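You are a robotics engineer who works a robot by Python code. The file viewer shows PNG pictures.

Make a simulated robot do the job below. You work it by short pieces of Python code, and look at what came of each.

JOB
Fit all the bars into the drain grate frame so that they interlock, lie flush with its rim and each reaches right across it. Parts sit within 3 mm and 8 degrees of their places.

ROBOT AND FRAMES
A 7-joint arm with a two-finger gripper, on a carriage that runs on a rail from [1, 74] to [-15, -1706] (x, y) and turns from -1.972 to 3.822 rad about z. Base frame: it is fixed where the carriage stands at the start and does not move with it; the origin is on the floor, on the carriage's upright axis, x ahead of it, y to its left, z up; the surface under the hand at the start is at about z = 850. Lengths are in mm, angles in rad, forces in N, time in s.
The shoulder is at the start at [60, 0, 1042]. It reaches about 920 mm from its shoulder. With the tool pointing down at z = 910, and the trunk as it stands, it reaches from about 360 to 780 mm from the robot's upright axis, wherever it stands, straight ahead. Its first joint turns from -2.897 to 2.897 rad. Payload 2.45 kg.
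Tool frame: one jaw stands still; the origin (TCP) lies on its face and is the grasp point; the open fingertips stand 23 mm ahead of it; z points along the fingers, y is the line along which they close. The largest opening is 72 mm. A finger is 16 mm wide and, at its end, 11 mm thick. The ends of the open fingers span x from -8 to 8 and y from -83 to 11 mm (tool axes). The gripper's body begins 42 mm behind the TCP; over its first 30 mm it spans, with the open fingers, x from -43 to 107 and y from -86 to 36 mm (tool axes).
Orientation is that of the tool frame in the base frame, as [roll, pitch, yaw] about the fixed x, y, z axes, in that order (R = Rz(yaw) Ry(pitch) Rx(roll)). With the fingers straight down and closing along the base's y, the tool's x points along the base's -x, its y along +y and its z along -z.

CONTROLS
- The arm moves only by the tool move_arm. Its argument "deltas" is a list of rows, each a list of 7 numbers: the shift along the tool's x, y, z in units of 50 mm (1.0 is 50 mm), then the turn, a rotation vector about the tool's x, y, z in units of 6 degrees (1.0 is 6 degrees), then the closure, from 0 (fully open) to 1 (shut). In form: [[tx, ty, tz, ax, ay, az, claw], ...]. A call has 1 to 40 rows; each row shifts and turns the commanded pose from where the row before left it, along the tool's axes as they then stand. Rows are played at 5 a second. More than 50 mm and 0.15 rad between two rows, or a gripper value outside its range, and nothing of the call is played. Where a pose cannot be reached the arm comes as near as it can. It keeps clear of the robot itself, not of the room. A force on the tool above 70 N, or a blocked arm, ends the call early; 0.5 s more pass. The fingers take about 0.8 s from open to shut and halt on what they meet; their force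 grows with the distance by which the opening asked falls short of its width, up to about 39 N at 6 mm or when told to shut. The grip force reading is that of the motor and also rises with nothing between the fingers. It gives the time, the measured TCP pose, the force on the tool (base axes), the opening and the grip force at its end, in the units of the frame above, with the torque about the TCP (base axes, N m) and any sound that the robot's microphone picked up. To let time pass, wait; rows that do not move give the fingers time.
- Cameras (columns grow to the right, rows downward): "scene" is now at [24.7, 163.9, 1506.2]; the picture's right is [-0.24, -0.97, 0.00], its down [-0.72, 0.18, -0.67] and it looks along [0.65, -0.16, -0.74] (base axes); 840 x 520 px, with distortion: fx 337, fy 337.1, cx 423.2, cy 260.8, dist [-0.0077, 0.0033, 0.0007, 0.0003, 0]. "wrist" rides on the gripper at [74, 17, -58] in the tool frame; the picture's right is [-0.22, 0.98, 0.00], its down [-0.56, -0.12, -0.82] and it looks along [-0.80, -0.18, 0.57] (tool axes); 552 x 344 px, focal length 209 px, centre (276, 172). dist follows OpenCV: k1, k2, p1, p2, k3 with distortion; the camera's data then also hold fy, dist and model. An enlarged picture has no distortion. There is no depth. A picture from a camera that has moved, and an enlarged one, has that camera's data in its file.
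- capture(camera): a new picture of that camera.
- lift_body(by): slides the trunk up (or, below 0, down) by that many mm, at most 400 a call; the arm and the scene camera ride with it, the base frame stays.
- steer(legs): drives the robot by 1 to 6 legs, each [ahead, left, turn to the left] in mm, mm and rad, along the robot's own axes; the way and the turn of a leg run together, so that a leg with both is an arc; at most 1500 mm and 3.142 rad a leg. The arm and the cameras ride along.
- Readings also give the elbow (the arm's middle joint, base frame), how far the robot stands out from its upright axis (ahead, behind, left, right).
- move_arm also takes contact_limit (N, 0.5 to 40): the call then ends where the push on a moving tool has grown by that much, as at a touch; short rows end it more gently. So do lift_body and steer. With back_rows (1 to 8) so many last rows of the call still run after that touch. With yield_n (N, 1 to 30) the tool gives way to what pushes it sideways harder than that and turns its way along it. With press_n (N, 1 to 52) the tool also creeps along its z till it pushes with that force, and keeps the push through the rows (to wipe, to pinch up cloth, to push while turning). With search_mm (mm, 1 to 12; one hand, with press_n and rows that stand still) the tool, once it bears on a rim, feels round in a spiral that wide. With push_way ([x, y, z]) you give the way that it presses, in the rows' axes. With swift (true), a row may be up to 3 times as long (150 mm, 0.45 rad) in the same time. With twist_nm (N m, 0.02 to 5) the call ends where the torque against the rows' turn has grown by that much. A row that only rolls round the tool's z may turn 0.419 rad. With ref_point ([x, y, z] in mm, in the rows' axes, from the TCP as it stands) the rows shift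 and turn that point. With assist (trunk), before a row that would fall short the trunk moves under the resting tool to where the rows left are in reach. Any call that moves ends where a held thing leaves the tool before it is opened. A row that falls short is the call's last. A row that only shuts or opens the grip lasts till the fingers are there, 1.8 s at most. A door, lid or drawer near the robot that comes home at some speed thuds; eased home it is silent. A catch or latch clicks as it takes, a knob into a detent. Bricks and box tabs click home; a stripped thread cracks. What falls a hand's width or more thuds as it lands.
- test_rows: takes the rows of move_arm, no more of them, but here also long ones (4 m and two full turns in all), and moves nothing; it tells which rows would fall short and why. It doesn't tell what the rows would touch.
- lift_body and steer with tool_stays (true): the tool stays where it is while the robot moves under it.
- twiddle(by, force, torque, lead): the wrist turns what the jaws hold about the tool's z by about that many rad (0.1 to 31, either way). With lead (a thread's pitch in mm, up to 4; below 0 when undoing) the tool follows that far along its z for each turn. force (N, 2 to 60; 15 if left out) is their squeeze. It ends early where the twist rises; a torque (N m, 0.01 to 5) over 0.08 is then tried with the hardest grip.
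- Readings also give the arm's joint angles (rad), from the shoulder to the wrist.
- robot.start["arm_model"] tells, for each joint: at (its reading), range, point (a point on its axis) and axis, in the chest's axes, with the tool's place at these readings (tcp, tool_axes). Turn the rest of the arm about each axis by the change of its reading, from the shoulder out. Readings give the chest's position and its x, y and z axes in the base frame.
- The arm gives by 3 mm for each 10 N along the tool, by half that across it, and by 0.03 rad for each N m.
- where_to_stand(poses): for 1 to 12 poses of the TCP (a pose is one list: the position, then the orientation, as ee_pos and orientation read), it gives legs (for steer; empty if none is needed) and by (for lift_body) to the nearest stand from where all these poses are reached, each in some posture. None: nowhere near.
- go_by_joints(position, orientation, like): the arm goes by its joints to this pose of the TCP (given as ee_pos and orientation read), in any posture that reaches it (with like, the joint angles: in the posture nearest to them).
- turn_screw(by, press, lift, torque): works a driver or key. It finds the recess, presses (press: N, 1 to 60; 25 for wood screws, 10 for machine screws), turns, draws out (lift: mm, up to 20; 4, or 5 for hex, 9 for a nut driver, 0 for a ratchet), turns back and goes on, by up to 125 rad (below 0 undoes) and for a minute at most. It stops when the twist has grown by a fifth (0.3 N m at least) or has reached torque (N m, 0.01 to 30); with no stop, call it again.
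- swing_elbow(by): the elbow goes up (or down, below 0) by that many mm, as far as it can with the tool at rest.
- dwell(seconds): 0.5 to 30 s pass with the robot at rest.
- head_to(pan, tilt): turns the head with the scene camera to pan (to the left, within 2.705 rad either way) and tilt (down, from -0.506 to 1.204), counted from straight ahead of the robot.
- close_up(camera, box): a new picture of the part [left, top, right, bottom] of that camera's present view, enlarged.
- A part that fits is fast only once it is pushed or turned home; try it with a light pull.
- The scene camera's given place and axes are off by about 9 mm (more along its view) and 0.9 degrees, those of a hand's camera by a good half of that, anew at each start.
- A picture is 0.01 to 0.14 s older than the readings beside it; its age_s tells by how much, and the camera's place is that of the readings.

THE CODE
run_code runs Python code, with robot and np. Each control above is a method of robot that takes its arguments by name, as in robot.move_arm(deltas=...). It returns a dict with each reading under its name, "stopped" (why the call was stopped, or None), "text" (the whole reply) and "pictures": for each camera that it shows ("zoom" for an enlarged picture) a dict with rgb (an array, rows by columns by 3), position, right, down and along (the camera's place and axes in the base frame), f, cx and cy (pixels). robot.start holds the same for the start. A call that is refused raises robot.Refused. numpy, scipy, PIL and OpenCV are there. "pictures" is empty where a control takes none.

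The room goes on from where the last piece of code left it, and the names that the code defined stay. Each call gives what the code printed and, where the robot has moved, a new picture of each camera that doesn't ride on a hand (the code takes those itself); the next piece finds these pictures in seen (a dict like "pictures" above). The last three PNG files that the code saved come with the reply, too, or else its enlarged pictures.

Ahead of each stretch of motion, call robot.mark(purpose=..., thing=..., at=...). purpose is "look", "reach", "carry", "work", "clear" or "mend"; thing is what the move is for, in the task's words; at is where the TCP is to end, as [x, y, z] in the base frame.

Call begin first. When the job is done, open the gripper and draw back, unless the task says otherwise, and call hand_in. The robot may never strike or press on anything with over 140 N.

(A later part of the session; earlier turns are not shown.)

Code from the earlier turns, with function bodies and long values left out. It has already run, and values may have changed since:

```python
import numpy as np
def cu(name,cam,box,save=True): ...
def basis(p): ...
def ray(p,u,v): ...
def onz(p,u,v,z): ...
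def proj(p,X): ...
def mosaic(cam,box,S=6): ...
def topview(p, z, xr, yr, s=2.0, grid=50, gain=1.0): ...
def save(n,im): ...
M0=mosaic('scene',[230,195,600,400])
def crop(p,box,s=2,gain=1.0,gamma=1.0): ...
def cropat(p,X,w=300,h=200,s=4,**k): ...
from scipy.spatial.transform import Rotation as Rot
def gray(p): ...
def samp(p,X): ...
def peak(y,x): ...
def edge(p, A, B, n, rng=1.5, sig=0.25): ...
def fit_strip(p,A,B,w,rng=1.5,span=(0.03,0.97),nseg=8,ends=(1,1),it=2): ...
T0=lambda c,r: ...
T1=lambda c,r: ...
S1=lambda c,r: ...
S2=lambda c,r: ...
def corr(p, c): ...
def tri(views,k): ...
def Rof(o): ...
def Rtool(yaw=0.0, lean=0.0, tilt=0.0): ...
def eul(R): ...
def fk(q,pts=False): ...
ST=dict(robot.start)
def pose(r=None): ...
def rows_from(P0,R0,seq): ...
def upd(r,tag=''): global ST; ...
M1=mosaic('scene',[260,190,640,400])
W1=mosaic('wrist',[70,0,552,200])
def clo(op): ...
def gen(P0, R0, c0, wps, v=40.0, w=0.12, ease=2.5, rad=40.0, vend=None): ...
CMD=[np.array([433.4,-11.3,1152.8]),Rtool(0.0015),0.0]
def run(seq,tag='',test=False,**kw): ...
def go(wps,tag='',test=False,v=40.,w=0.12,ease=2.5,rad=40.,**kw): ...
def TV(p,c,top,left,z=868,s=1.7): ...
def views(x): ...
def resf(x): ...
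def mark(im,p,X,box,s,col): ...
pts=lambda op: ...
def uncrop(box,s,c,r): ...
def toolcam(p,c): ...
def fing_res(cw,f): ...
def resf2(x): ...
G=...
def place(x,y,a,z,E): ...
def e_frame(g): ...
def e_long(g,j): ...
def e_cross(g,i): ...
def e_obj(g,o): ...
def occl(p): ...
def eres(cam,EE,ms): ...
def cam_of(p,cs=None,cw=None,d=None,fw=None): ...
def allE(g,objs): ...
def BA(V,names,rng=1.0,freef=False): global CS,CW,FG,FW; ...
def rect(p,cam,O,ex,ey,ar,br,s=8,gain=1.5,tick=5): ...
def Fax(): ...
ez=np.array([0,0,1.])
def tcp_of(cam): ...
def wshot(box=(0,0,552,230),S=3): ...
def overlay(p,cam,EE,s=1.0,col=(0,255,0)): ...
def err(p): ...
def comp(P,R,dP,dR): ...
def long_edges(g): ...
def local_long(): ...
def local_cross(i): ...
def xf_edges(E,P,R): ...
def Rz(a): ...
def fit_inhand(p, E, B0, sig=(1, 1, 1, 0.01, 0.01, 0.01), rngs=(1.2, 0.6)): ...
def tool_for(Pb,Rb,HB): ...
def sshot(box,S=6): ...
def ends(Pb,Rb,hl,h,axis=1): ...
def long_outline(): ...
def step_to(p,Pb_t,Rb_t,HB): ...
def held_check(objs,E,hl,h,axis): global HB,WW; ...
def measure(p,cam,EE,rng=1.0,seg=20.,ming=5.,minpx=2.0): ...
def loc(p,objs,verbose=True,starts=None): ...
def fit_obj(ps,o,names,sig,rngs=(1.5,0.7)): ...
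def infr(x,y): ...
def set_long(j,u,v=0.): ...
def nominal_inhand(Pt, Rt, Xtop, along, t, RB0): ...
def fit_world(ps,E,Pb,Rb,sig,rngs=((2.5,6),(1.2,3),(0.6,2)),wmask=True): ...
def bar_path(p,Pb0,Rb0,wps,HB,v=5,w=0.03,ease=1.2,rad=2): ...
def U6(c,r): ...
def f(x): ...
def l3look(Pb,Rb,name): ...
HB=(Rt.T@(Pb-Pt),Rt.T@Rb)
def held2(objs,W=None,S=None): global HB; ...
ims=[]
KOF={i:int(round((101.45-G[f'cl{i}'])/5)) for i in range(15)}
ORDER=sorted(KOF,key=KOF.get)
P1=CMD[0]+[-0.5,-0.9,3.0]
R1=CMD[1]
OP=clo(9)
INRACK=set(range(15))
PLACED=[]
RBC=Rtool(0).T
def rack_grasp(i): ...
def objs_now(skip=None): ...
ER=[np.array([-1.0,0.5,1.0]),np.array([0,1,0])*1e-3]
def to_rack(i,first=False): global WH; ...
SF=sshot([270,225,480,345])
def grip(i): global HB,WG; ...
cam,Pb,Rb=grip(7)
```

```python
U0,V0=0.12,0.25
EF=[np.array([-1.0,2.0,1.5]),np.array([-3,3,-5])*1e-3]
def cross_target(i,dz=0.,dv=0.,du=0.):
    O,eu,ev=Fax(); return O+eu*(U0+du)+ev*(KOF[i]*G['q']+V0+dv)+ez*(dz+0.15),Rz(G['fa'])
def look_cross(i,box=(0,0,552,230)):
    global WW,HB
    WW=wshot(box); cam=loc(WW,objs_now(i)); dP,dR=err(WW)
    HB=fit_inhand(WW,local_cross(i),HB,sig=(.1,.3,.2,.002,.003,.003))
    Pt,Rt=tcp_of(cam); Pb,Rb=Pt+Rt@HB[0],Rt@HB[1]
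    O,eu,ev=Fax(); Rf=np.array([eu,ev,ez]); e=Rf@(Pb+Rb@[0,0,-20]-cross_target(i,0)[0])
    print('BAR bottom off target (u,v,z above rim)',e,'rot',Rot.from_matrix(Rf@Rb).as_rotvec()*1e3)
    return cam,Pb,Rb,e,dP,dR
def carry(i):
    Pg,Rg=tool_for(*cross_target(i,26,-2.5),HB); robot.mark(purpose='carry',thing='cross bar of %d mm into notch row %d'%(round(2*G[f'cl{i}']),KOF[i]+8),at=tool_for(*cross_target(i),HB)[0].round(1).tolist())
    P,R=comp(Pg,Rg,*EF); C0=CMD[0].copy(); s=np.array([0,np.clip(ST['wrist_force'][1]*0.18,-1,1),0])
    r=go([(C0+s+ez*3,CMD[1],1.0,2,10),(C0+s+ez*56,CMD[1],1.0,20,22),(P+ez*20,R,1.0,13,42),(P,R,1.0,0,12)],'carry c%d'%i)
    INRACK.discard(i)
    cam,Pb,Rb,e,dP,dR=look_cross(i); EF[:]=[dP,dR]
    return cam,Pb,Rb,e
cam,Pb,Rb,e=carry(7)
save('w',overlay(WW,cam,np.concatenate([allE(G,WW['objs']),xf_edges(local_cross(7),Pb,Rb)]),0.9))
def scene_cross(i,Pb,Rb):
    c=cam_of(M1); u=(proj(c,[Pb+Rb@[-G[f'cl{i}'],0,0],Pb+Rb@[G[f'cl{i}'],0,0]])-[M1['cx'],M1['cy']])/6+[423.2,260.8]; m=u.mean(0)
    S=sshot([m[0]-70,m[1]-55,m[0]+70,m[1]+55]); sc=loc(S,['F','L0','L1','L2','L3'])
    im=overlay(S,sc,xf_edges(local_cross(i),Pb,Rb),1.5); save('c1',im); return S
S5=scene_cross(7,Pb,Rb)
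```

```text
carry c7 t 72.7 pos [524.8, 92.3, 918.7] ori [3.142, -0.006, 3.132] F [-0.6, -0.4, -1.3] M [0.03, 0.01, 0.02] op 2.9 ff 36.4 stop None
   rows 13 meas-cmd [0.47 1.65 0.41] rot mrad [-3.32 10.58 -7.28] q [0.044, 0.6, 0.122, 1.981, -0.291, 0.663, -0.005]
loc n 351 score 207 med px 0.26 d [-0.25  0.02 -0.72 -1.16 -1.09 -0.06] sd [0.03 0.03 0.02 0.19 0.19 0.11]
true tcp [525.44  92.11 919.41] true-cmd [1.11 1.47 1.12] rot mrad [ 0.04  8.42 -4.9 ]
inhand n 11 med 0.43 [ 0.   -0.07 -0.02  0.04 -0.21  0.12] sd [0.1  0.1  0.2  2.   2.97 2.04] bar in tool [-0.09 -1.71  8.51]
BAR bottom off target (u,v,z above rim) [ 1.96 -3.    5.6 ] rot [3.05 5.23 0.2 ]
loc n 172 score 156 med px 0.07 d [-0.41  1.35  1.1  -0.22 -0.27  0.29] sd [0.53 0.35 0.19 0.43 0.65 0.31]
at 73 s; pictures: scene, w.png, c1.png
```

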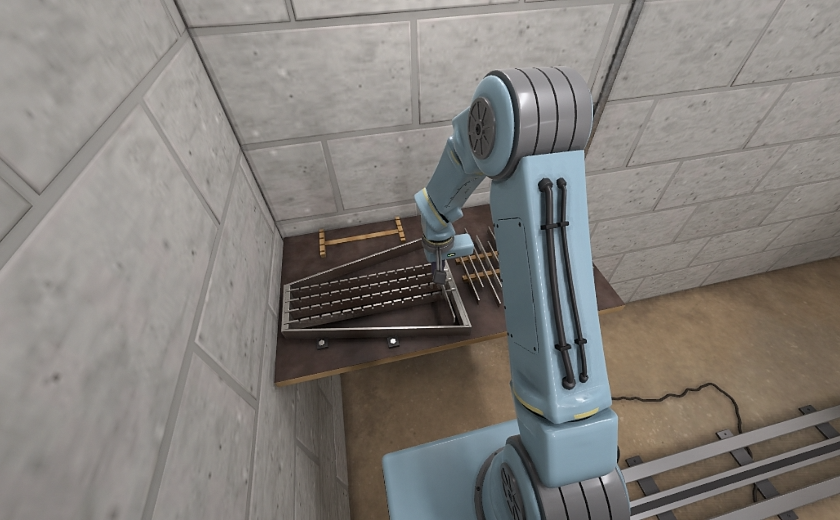

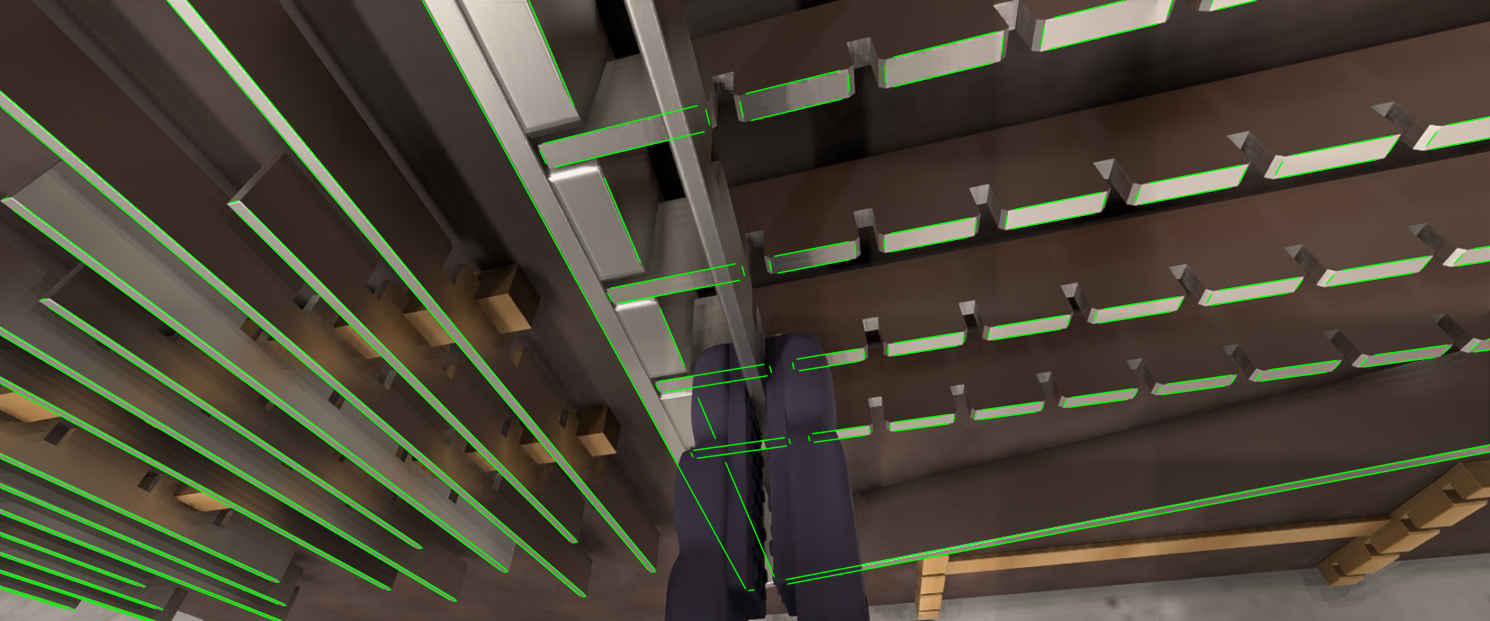

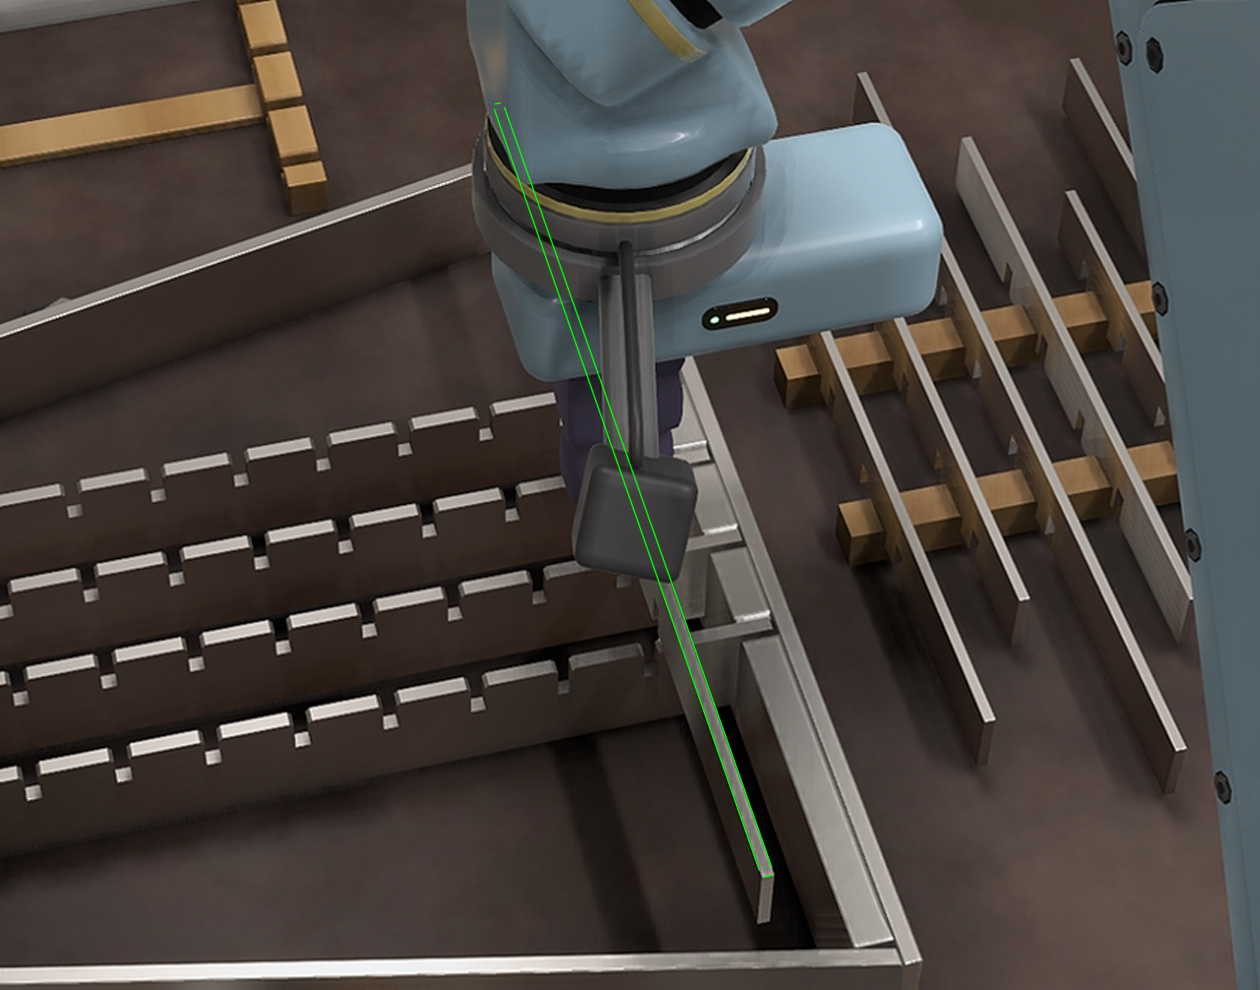

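```python
def enter(i,e,dv=-2.0,depth=4.0):
    O,eu,ev=Fax(); C0=CMD[0].copy(); R=CMD[1]; d=-eu*e[0]+ev*(dv-e[1])
    Pa=C0+d-ez*max(0,e[2]-3.5); Pz=C0+d-ez*(e[2]+depth)
    seq=gen(*CMD,[(Pa,R,1.0)],v=4,ease=1)+gen(Pa,R,1.0,[(Pz,R,1.0)],v=3.5,ease=1)
    r=run(seq,'enter c%d'%i,contact_limit=8)
    if r['stopped']: CMD[1]=R
    cam,Pb,Rb,e,dP,dR=look_cross(i)
    return r,cam,Pb,Rb,e
r,cam,Pb,Rb,e=enter(7,e)
S5=scene_cross(7,Pb,Rb)
```

```text
enter c7 t 74.3 pos [521.0, 94.5, 910.5] ori [3.137, -0.015, 3.133] F [-1.1, 1.7, 1.4] M [0.04, 0.31, -0.05] op 2.9 ff 36.1 stop None
   rows 6 meas-cmd [-1.38  2.84  1.81] rot mrad [ 1.73 19.55 -6.29] q [0.038, 0.614, 0.12, 1.99, -0.288, 0.648, 0.003]
loc n 326 score 179 med px 0.30 d [ 0.09 -0.19 -0.55  0.86  1.74 -0.2 ] sd [0.03 0.03 0.03 0.2  0.2  0.12]
true tcp [521.78  94.73 910.83] true-cmd [-0.6   3.07  2.14] rot mrad [ 1.18 19.16 -5.24]
inhand n 11 med 0.59 [ 0.   -0.01 -0.02  0.04 -0.22  0.12] sd [0.1  0.1  0.2  2.   2.97 2.13] bar in tool [-0.09 -1.73  8.54]
BAR bottom off target (u,v,z above rim) [-2.02 -0.4  -3.  ] rot [ 4.17 15.75 -0.03]
loc n 176 score 145 med px 0.08 d [-0.41  0.74  1.07 -0.96 -0.57 -0.26] sd [0.56 0.36 0.2  0.45 0.68 0.31]
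at 74 s; pictures: scene, c1.png
```

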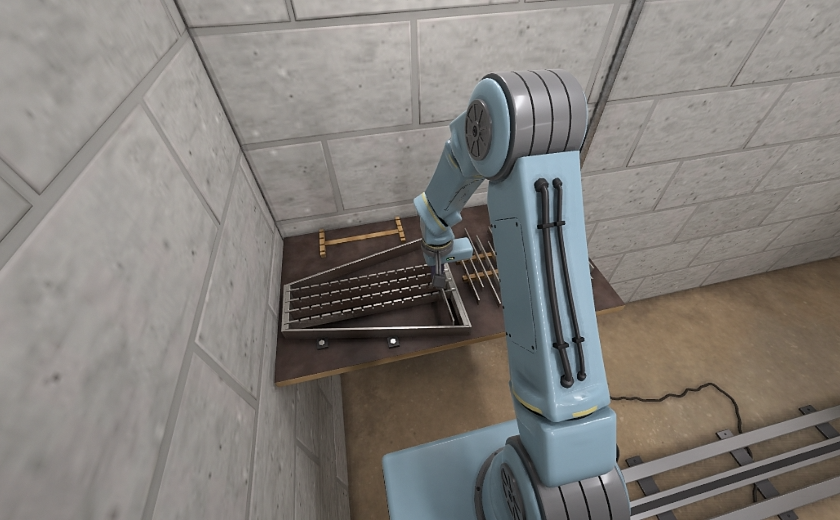

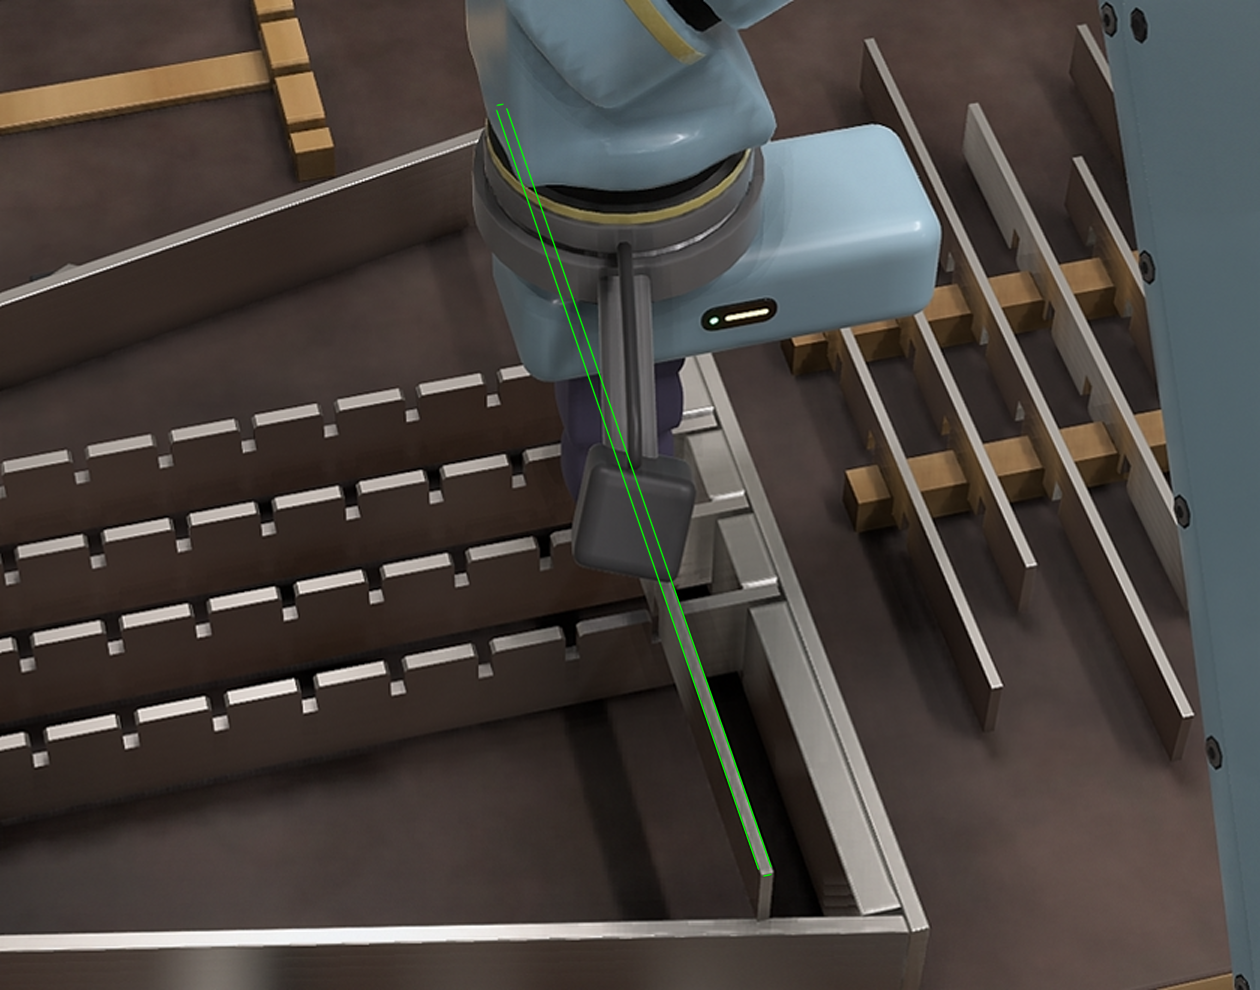

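```python
robot.mark(purpose='mend',thing='longest cross bar, slid off the side rim',at=[523.5,95,911])
C0=CMD[0].copy(); R=CMD[1]
r=run([(C0+[1.0,0.3,0.8],R,1.0),(C0+[2.0,0.6,0.8],R,1.0)],'shift c7')
cam,Pb,Rb,e,dP,dR=look_cross(7)
S5=scene_cross(7,Pb,Rb)
```

```text
shift c7 t 75.2 pos [524.0, 95.5, 910.8] ori [3.141, -0.005, 3.133] F [0.0, 0.5, -0.9] M [-0.02, -0.02, 0.02] op 2.9 ff 36.4 stop None
   rows 2 meas-cmd [-0.38  3.24  1.31] rot mrad [-2.33  9.57 -6.28] q [0.033, 0.614, 0.117, 1.988, -0.288, 0.637, 0.01]
loc n 323 score 166 med px 0.31 d [-0.39 -0.36 -1.25 -0.42 -1.3   2.16] sd [0.04 0.03 0.03 0.22 0.22 0.12]
true tcp [524.18  95.39 911.12] true-cmd [-0.2   3.13  1.63] rot mrad [-0.31  8.45 -4.9 ]
inhand n 11 med 0.46 [ 0.   -0.02 -0.02  0.04 -0.17  0.34] sd [0.1  0.1  0.2  2.   2.97 2.07] bar in tool [-0.09 -1.75  8.56]
BAR bottom off target (u,v,z above rim) [ 0.68  0.23 -2.74] rot [2.77 4.87 0.65]
loc n 175 score 124 med px 0.12 d [-0.62  0.57  0.48 -1.13 -0.1   0.06] sd [0.59 0.39 0.23 0.48 0.73 0.31]
at 75 s; pictures: scene, c1.png
```

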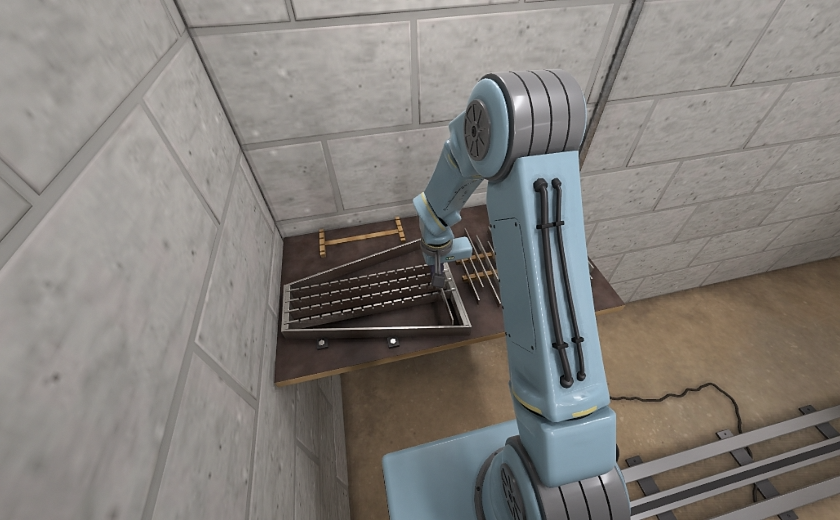

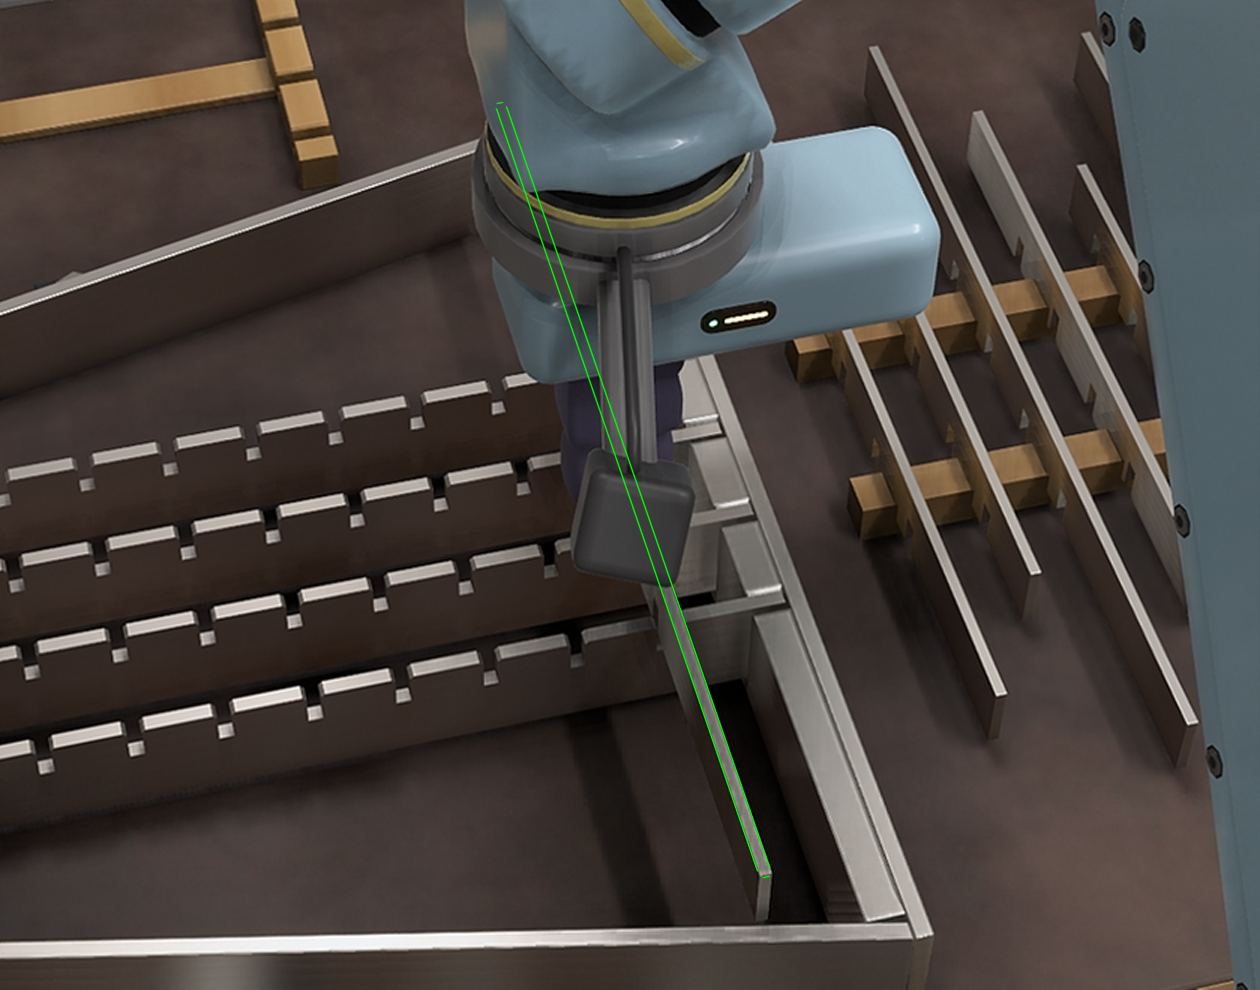

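```python
def refit_longs(ps):
    for j in range(4):
        fit_obj(ps,f'L{j}',[f'Lx{j}',f'Ly{j}',f'La{j}'],[.5,.5,.001],rngs=(1.0,0.6))
    uv=np.array([infr(G[f'Lx{j}'],G[f'Ly{j}']) for j in range(4)]); print('longs',uv.tolist()); return uv
def home(i,e,gain=0.7):
    O,eu,ev=Fax(); C0=CMD[0].copy(); R=CMD[1]; d=-(eu*e[0]+ev*e[1])*gain
    Pa=C0+d-ez*2.0; Pz=C0+d-ez*(20+e[2]+2.5)
    seq=gen(*CMD,[(Pa,R,1.0),(Pz,R,1.0)],v=4.5,ease=1,rad=1)
    r=run(seq,'home c%d'%i,contact_limit=16)
    if r['stopped']: CMD[1]=R
    cam,Pb,Rb,e,dP,dR=look_cross(i)
    return r,cam,Pb,Rb,e
robot.mark(purpose='carry',thing='cross bar of 273 mm into notch row 1',at=[523.5,95.2,893.8])
r,cam,Pb,Rb,e=home(7,e)
S5=scene_cross(7,Pb,Rb); refit_longs([S5])
```

```text
home c7 t 76.7 pos [522.7, 95.1, 892.3] ori [3.139, 0.003, 3.133] F [1.1, -0.5, 4.1] M [-0.02, -0.21, -0.01] op 2.9 ff 36.3 stop None
   rows 6 meas-cmd [-1.2   2.99  2.57] rot mrad [-0.37  1.56 -6.28] q [0.026, 0.648, 0.106, 2.002, -0.279, 0.576, 0.037]
loc n 249 score 117 med px 0.36 d [-0.03  0.61 -1.11  1.88 -1.76 -1.83] sd [0.04 0.03 0.03 0.26 0.31 0.19]
true tcp [523.65  95.51 893.69] true-cmd [-0.25  3.41  3.96] rot mrad [-1.98  1.64 -6.11]
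inhand n 12 med 0.78 [ 0.    0.1  -0.05  0.06 -0.33 -0.01] sd [0.1  0.11 0.2  2.   2.98 2.41] bar in tool [-0.09 -1.65  8.61]
BAR bottom off target (u,v,z above rim) [  0.35   0.4  -20.21] rot [ 1.19 -2.29 -0.55]
loc n 171 score 108 med px 0.24 d [-0.81 -0.29  0.33 -2.02  0.11 -0.48] sd [0.6  0.39 0.23 0.48 0.74 0.34]
L0 [25] {'Lx0': 569.4458, 'Ly0': 254.6097, 'La0': -0.0076} sd [0.0788, 0.0482, 0.0008]
L1 [25] {'Lx1': 539.4397, 'Ly1': 254.7879, 'La1': -0.0074} sd [0.0783, 0.0477, 0.0008]
L2 [27] {'Lx2': 509.8942, 'Ly2': 254.8968, 'La2': -0.0079} sd [0.0749, 0.0484, 0.0007]
L3 [29] {'Lx3': 479.8831, 'Ly3': 255.2341, 'La3': -0.0079} sd [0.0731, 0.0489, 0.0006]
longs [[44.9, 0.48], [14.89, 0.43], [-14.65, 0.31], [-44.67, 0.42]]
at 77 s; pictures: scene, c1.png
```

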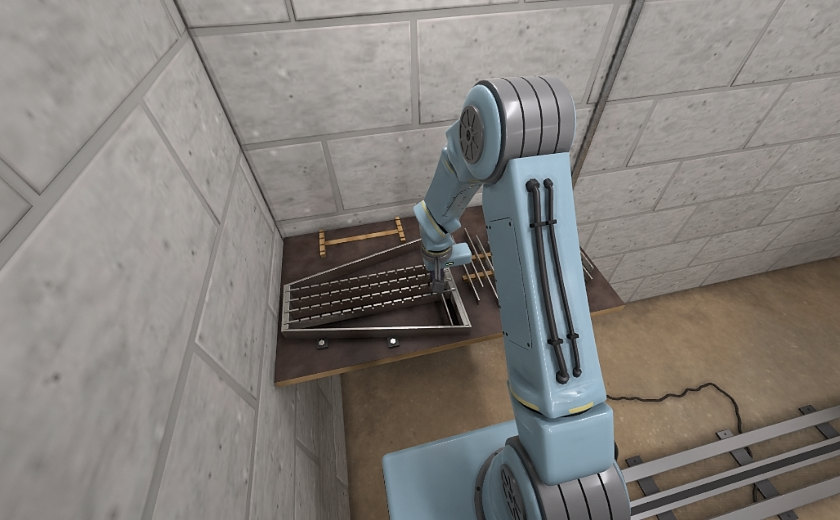

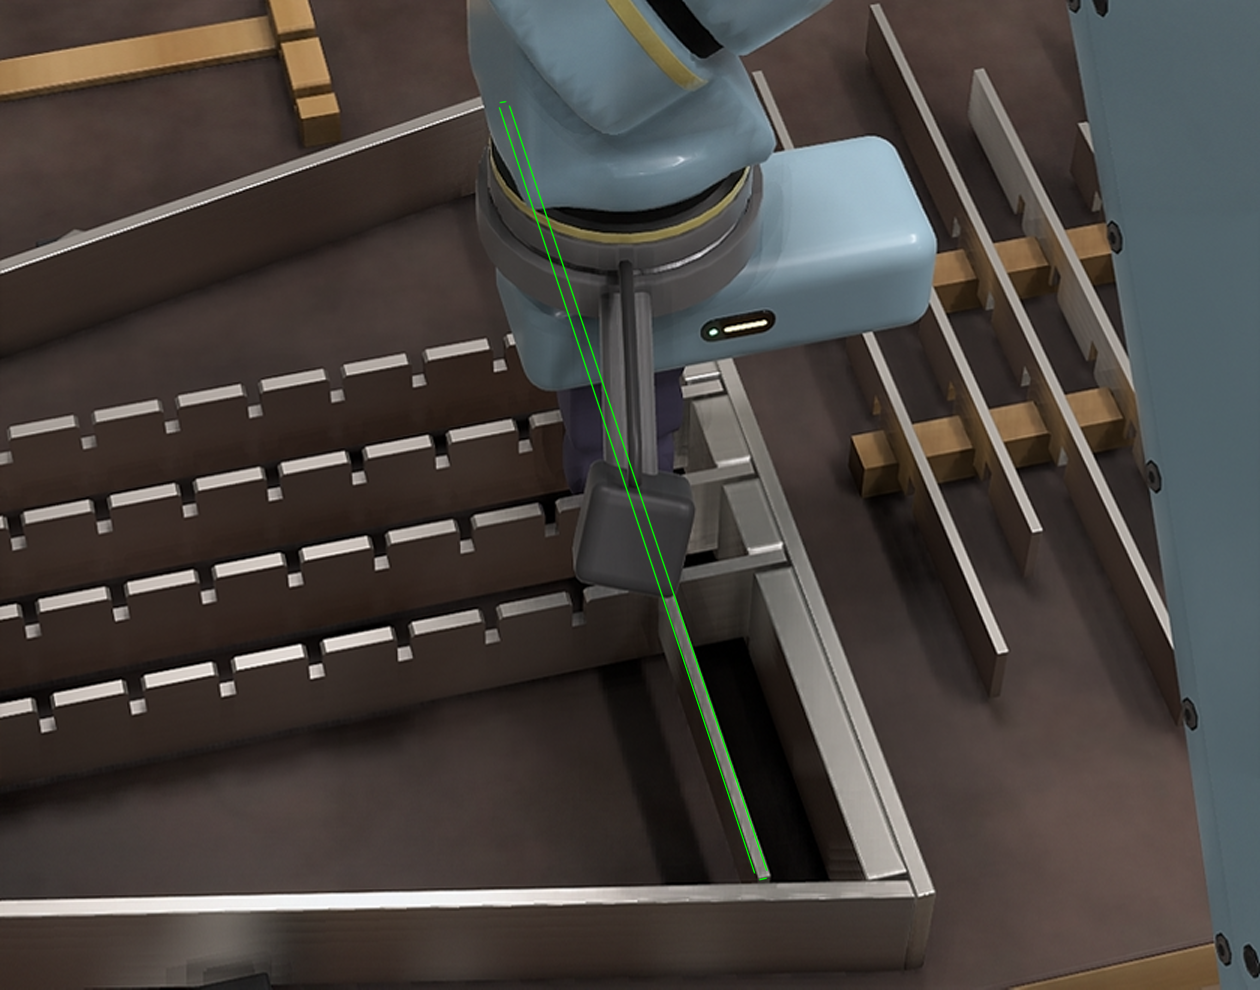

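```python
V0=0.4
def release(i,Pb,Rb):
    robot.mark(purpose='clear',thing='cross bar of %d mm'%round(2*G[f'cl{i}']),at=(pose()[0]+[0,1.5,42]).round(1).tolist())
    F=np.array(ST['wrist_force']); P1=CMD[0]+[np.clip(F[0]*.15,-.7,.7),np.clip(F[1]*.15,-.7,.7),1.5]
    run([(P1,CMD[1],OP)],'release c%d'%i)
    G[f'cx{i}'],G[f'cy{i}']=Pb[:2]; G[f'ca{i}']=G['fa']; G[f'cz{i}']=G['zL']-0.1; PLACED.append(i)
def pick(i):
    cam=to_rack(i); Pg,Rg,n=rack_grasp(i); c=(tcp_of(cam)[0]-Pg)@n
    if abs(c-2.3)>3 or len(WH['ms'])<40:
        save('w',overlay(WH,cam,allE(G,WH['objs']),0.7)); raise RuntimeError('check hover')
    cam,Pb,Rb=grip(i)
    assert 2.4<ST['opening']<3.7, 'opening'
    return cam,Pb,Rb
release(7,Pb,Rb)
cam,Pb,Rb=pick(2)
save('w',overlay(WG,cam,allE(G,WG['objs']),0.6))
```

```text
release c7 t 77.5 pos [522.7, 94.7, 892.3] ori [3.137, -0.006, 3.133] F [0.1, -0.4, 0.3] M [-0.02, 0.0, 0.04] op 7.9 ff 0.0 stop None
   rows 1 meas-cmd [-1.37  2.67  1.07] rot mrad [ 1.68 10.55 -6.28] q [0.03, 0.649, 0.11, 1.998, -0.279, 0.585, 0.03]
hover c2 t 79.6 pos [551.3, -28.0, 904.7] ori [3.137, -0.004, 3.133] F [-0.4, -0.1, -0.5] M [0.0, 0.0, -0.01] op 7.9 ff 0.0 stop None
   rows 9 meas-cmd [-2.74  0.18  0.16] rot mrad [ 7.9   9.38 -8.83] q [0.297, 0.686, 0.138, 1.859, -0.332, 0.707, -0.241]
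loc n 263 score 138 med px 0.30 d [-1.52  0.12  0.82 -0.17 -1.03  0.95] sd [0.04 0.04 0.04 0.25 0.22 0.16]
true tcp [551.4  -27.88 904.69] true-cmd [-2.64  0.3   0.15] rot mrad [ 6.81  7.75 -8.7 ]
jaw clearance 1.72
grip c2 t 81.4 pos [553.2, -29.9, 884.6] ori [-3.132, 0.004, 3.131] F [-0.4, -3.1, 0.6] M [-0.05, 0.02, -0.04] op 2.9 ff 36.3 stop None
   rows 5 meas-cmd [-2.22  0.01  0.29] rot mrad [ -2.79   3.79 -11.92] q [0.281, 0.723, 0.12, 1.862, -0.333, 0.651, -0.211]
loc n 224 score 121 med px 0.30 d [ 0.86  0.31 -0.3  -0.48  0.8   2.81] sd [0.04 0.04 0.05 0.28 0.25 0.18]
true tcp [553.45 -29.15 885.43] true-cmd [-1.97  0.76  1.12] rot mrad [ -1.48   3.05 -10.03]
inhand n 11 med 0.44 [-0.    0.07 -0.04  0.05 -0.09  0.57] sd [0.2  0.09 0.2  2.   1.99 2.04] bar in tool [ 0.71 -1.6  10.52]
at 81 s; pictures: scene, w.png
```

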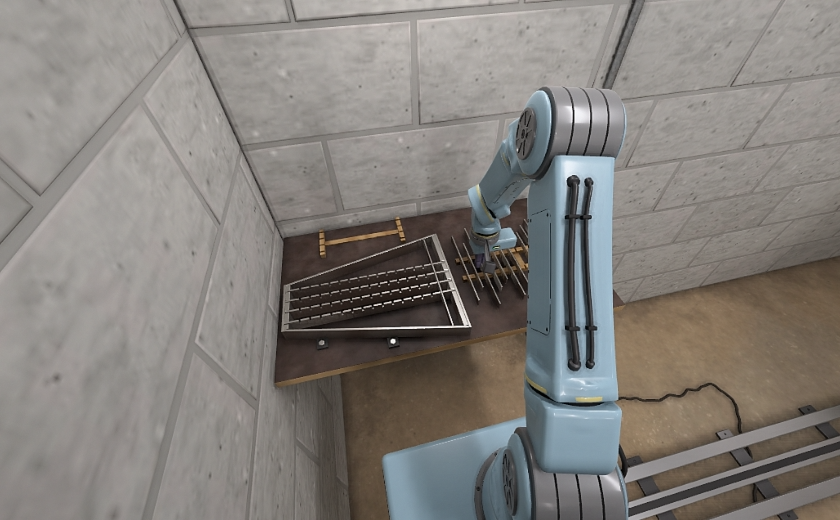

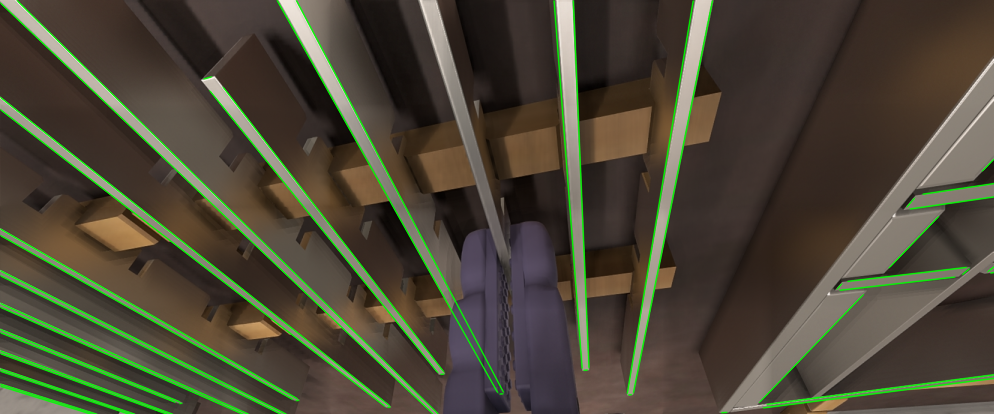

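```python
def per_obj(p):
    cam=cam_of(p); o=[]
    for ob in p['objs']:
        E=e_obj(G,ob); ms=measure(p,cam,E,0.6,seg=15,ming=4)
        if len(ms)>3:
            e=eres(cam,E,ms)/ms[:,3]; sgn=np.sign(E[ms[:,0].astype(int),2]@[0.3,1,0]); o.append((ob,len(ms),round(float(np.median(e*sgn)),2),round(float(np.median(e)),2)))
    print(o)
per_obj(WG)
RERR=np.array([0,5,-8])*1e-3
def to_rack(i):
    global WH
    Pg,Rg,n=rack_grasp(i); robot.mark(purpose='reach',thing='cross bar of %d mm'%round(2*G[f'cl{i}']),at=Pg.round(1).tolist())
    P,R=comp(Pg+n*2.3+ez*23,Rg,ER[0],RERR); P1=CMD[0].copy(); R1=CMD[1]; s=R1[:,1]*1.5
    r=go([(P1+s+ez*3,R1,OP,2,10),(P1+s+ez*42,R1,OP,18,25),(P+ez*26,R,OP,16,45),(P,R,OP,0,16)],'hover c%d'%i)
    WH=wshot((0,0,552,230)); cam=loc(WH,objs_now()); dP,dR=err(WH); ER[:]=[dP,RERR]
    print('jaw clearance %.2f'%((tcp_of(cam)[0]-Pg)@n))
    return cam
def carry(i,dv=-3.0,h=6.0):
    Pg,Rg=tool_for(*cross_target(i,20+h,dv),HB); robot.mark(purpose='carry',thing='cross bar of %d mm into notch row %d'%(round(2*G[f'cl{i}']),KOF[i]+8),at=tool_for(*cross_target(i),HB)[0].round(1).tolist())
    P,R=comp(Pg,Rg,EF[0],RERR); C0=CMD[0].copy(); s=np.array([0,np.clip(ST['wrist_force'][1]*0.18,-1,1),0])
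    r=go([(C0+s+ez*3,CMD[1],1.0,2,10),(C0+s+ez*56,CMD[1],1.0,20,22),(P+ez*22,R,1.0,11,42),(P+ez*9,R,1.0,0,12),(P,R,1.0,0,5)],'carry c%d'%i,ease=2)
    INRACK.discard(i)
    cam,Pb,Rb,e,dP,dR=look_cross(i); EF[:]=[dP,RERR]
    return cam,Pb,Rb,e
EF[0]=np.array([-0.3,2.5,1.5])
cam,Pb,Rb,e=carry(2)
S5=scene_cross(2,Pb,Rb); per_obj(WW)
```

```text
[('F', 21, -0.05, 0.26), ('L0', 6, -0.08, -0.0), ('c0', 23, 0.09, -0.0), ('c1', 19, 0.04, -0.01), ('c3', 10, -0.04, -0.02), ('c4', 20, -0.0, 0.01), ('c5', 24, -0.02, 0.04), ('c6', 22, 0.07, 0.1), ('c8', 17, -0.07, 0.19), ('c9', 16, 0.09, 0.23), ('c10', 12, 0.21, 0.32), ('c11', 9, -0.02, 0.09), ('c12', 8, 0.38, 0.43), ('c13', 6, 0.54, 0.48)]
carry c2 t 84.0 pos [523.7, 115.5, 919.4] ori [3.141, 0.006, 3.132] F [-0.2, 0.2, -1.0] M [0.0, 0.03, 0.03] op 2.9 ff 36.6 stop None
   rows 11 meas-cmd [-0.87  2.72 -0.91] rot mrad [ 0.63  3.62 -9.39] q [-0.005, 0.597, 0.124, 1.988, -0.298, 0.649, 0.061]
loc n 325 score 167 med px 0.31 d [ 0.28  0.42 -0.1  -1.01  1.29  1.6 ] sd [0.04 0.03 0.03 0.21 0.2  0.12]
true tcp [523.74 115.79 920.89] true-cmd [-0.84  3.02  0.58] rot mrad [ 0.73  3.22 -9.18]
inhand n 11 med 0.25 [ 0.   -0.12 -0.01  0.04 -0.21  0.05] sd [0.1  0.1  0.2  2.   2.97 2.  ] bar in tool [ 0.71 -1.73 10.53]
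BAR bottom off target (u,v,z above rim) [-0.48 -2.59  5.06] rot [ 0.76 -1.99 -1.13]
loc n 195 score 158 med px 0.12 d [-0.68  0.19  0.11 -1.06 -0.22 -0.39] sd [0.53 0.37 0.19 0.45 0.65 0.25]
[('F', 41, 0.16, 0.16), ('L0', 25, -0.04, 0.03), ('L1', 24, -0.0, 0.02), ('L2', 27, 0.01, -0.0), ('L3', 19, -0.02, -0.01), ('c0', 31, -0.01, 0.1), ('c1', 22, 0.04, 0.13), ('c3', 23, 0.11, 0.21), ('c4', 17, 0.14, 0.25), ('c5', 23, 0.14, 0.31), ('c6', 17, 0.21, 0.37), ('c8', 13, 0.1, 0.33), ('c9', 13, -0.07, 0.28), ('c10', 12, 0.34, 0.57), ('c11', 5, 0.01, 0.21), ('c12', 7, 0.12, 0.23), ('c13', 4, 1.17, 1.17)]
at 84 s; pictures: scene, c1.png
```

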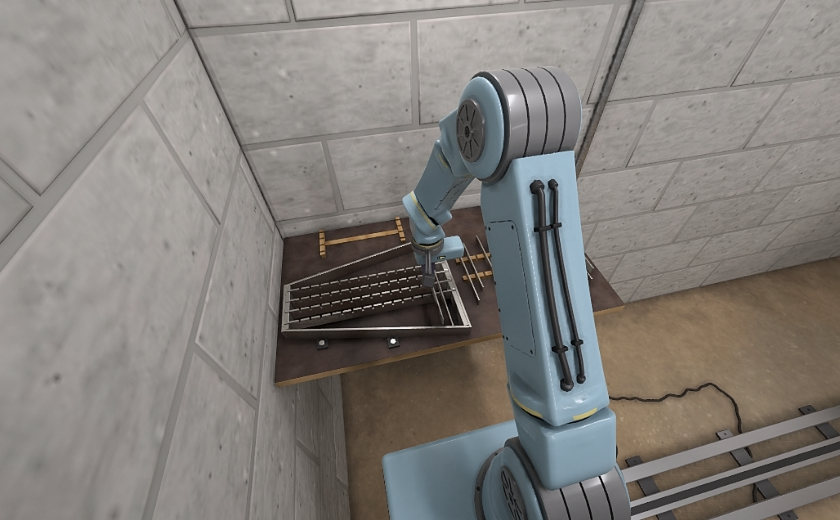

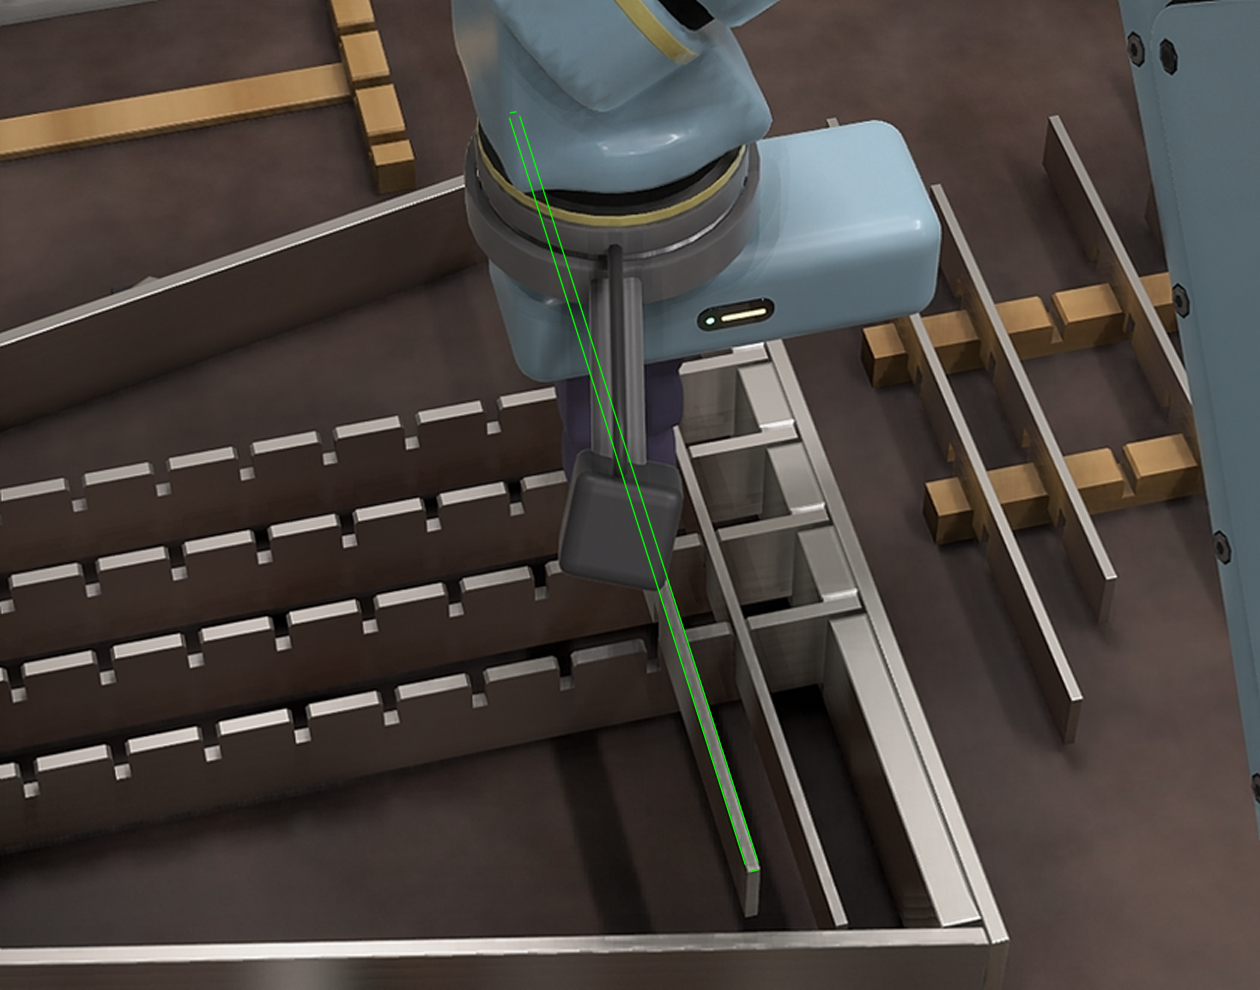

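```python
def entered(e):
    return e[2]<-2.0 and abs(ST['moment'][1])<0.12 and ST['wrist_force'][2]<2.5 and abs(e[0])<1.0 and ST['stopped'] is None
r,cam,Pb,Rb,e=enter(2,e,dv=-2.6,depth=4.5)
if entered(e):
    r,cam,Pb,Rb,e=home(2,e,gain=0.9)
def ov(p,cam,EE,s):
    out=[]
    for A,B,n in EE:
        k=max(1,int(np.linalg.norm(B-A)/15))
        out+=[(A+(B-A)*j/k,A+(B-A)*(j+0.6)/k,n) for j in range(k)]
    return overlay(p,cam,out,s)
save('w',ov(WW,cam,np.concatenate([allE(G,WW['objs']),xf_edges(local_cross(2),Pb,Rb)]),0.9))
print(WW['objs'],G['cx7'],G['cy7'],G['cz7'])
```

```text
enter c2 t 85.5 pos [524.9, 115.4, 911.1] ori [3.141, 0.008, 3.133] F [-0.9, -0.4, -0.1] M [-0.01, 0.04, -0.02] op 2.9 ff 35.7 stop None
   rows 6 meas-cmd [-0.16  2.64  0.35] rot mrad [ 0.62  1.62 -8.39] q [-0.007, 0.614, 0.12, 1.988, -0.297, 0.627, 0.07]
loc n 303 score 137 med px 0.36 d [ 0.89  1.56  0.37  0.3   0.98 -0.21] sd [0.03 0.03 0.03 0.21 0.21 0.14]
true tcp [524.89 115.72 912.15] true-cmd [-0.16  2.95  1.4 ] rot mrad [ 0.58  3.   -8.26]
inhand n 11 med 0.68 [ 0.    0.   -0.03  0.04 -0.32 -0.36] sd [0.1  0.1  0.2  2.   2.97 2.1 ] bar in tool [ 0.71 -1.72 10.55]
BAR bottom off target (u,v,z above rim) [ 0.69 -2.66 -3.7 ] rot [ 0.66 -2.53 -0.58]
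home c2 t 86.9 pos [523.6, 118.3, 895.7] ori [3.141, 0.005, 3.132] F [-0.2, -0.1, 3.1] M [0.02, 0.16, -0.01] op 2.9 ff 36.4 stop None
   rows 6 meas-cmd [-0.85  3.13  3.75] rot mrad [ 0.64  4.62 -9.39] q [-0.017, 0.648, 0.113, 1.995, -0.29, 0.581, 0.093]
loc n 232 score 115 med px 0.33 d [ 0.54  1.46 -0.36 -0.05 -0.53  0.66] sd [0.04 0.03 0.03 0.27 0.29 0.17]
true tcp [524.23 117.79 895.53] true-cmd [-0.22  2.63  3.58] rot mrad [-0.3   4.04 -7.68]
inhand n 12 med 0.70 [ 0.    0.09 -0.04  0.05 -0.4  -0.42] sd [0.1  0.11 0.2  2.   2.98 2.41] bar in tool [ 0.71 -1.63 10.6 ]
BAR bottom off target (u,v,z above rim) [ -0.01  -0.53 -20.36] rot [-0.17 -1.89 -0.41]
['F', 'L0', 'L1', 'L2', 'L3', 'c0', 'c1', 'c3', 'c4', 'c5', 'c6', 'c7', 'c8', 'c9', 'c10', 'c11', 'c12', 'c13', 'c14'] 523.7455801225946 93.87591113448565 885.2208951235159
at 87 s; pictures: scene, w.png
```

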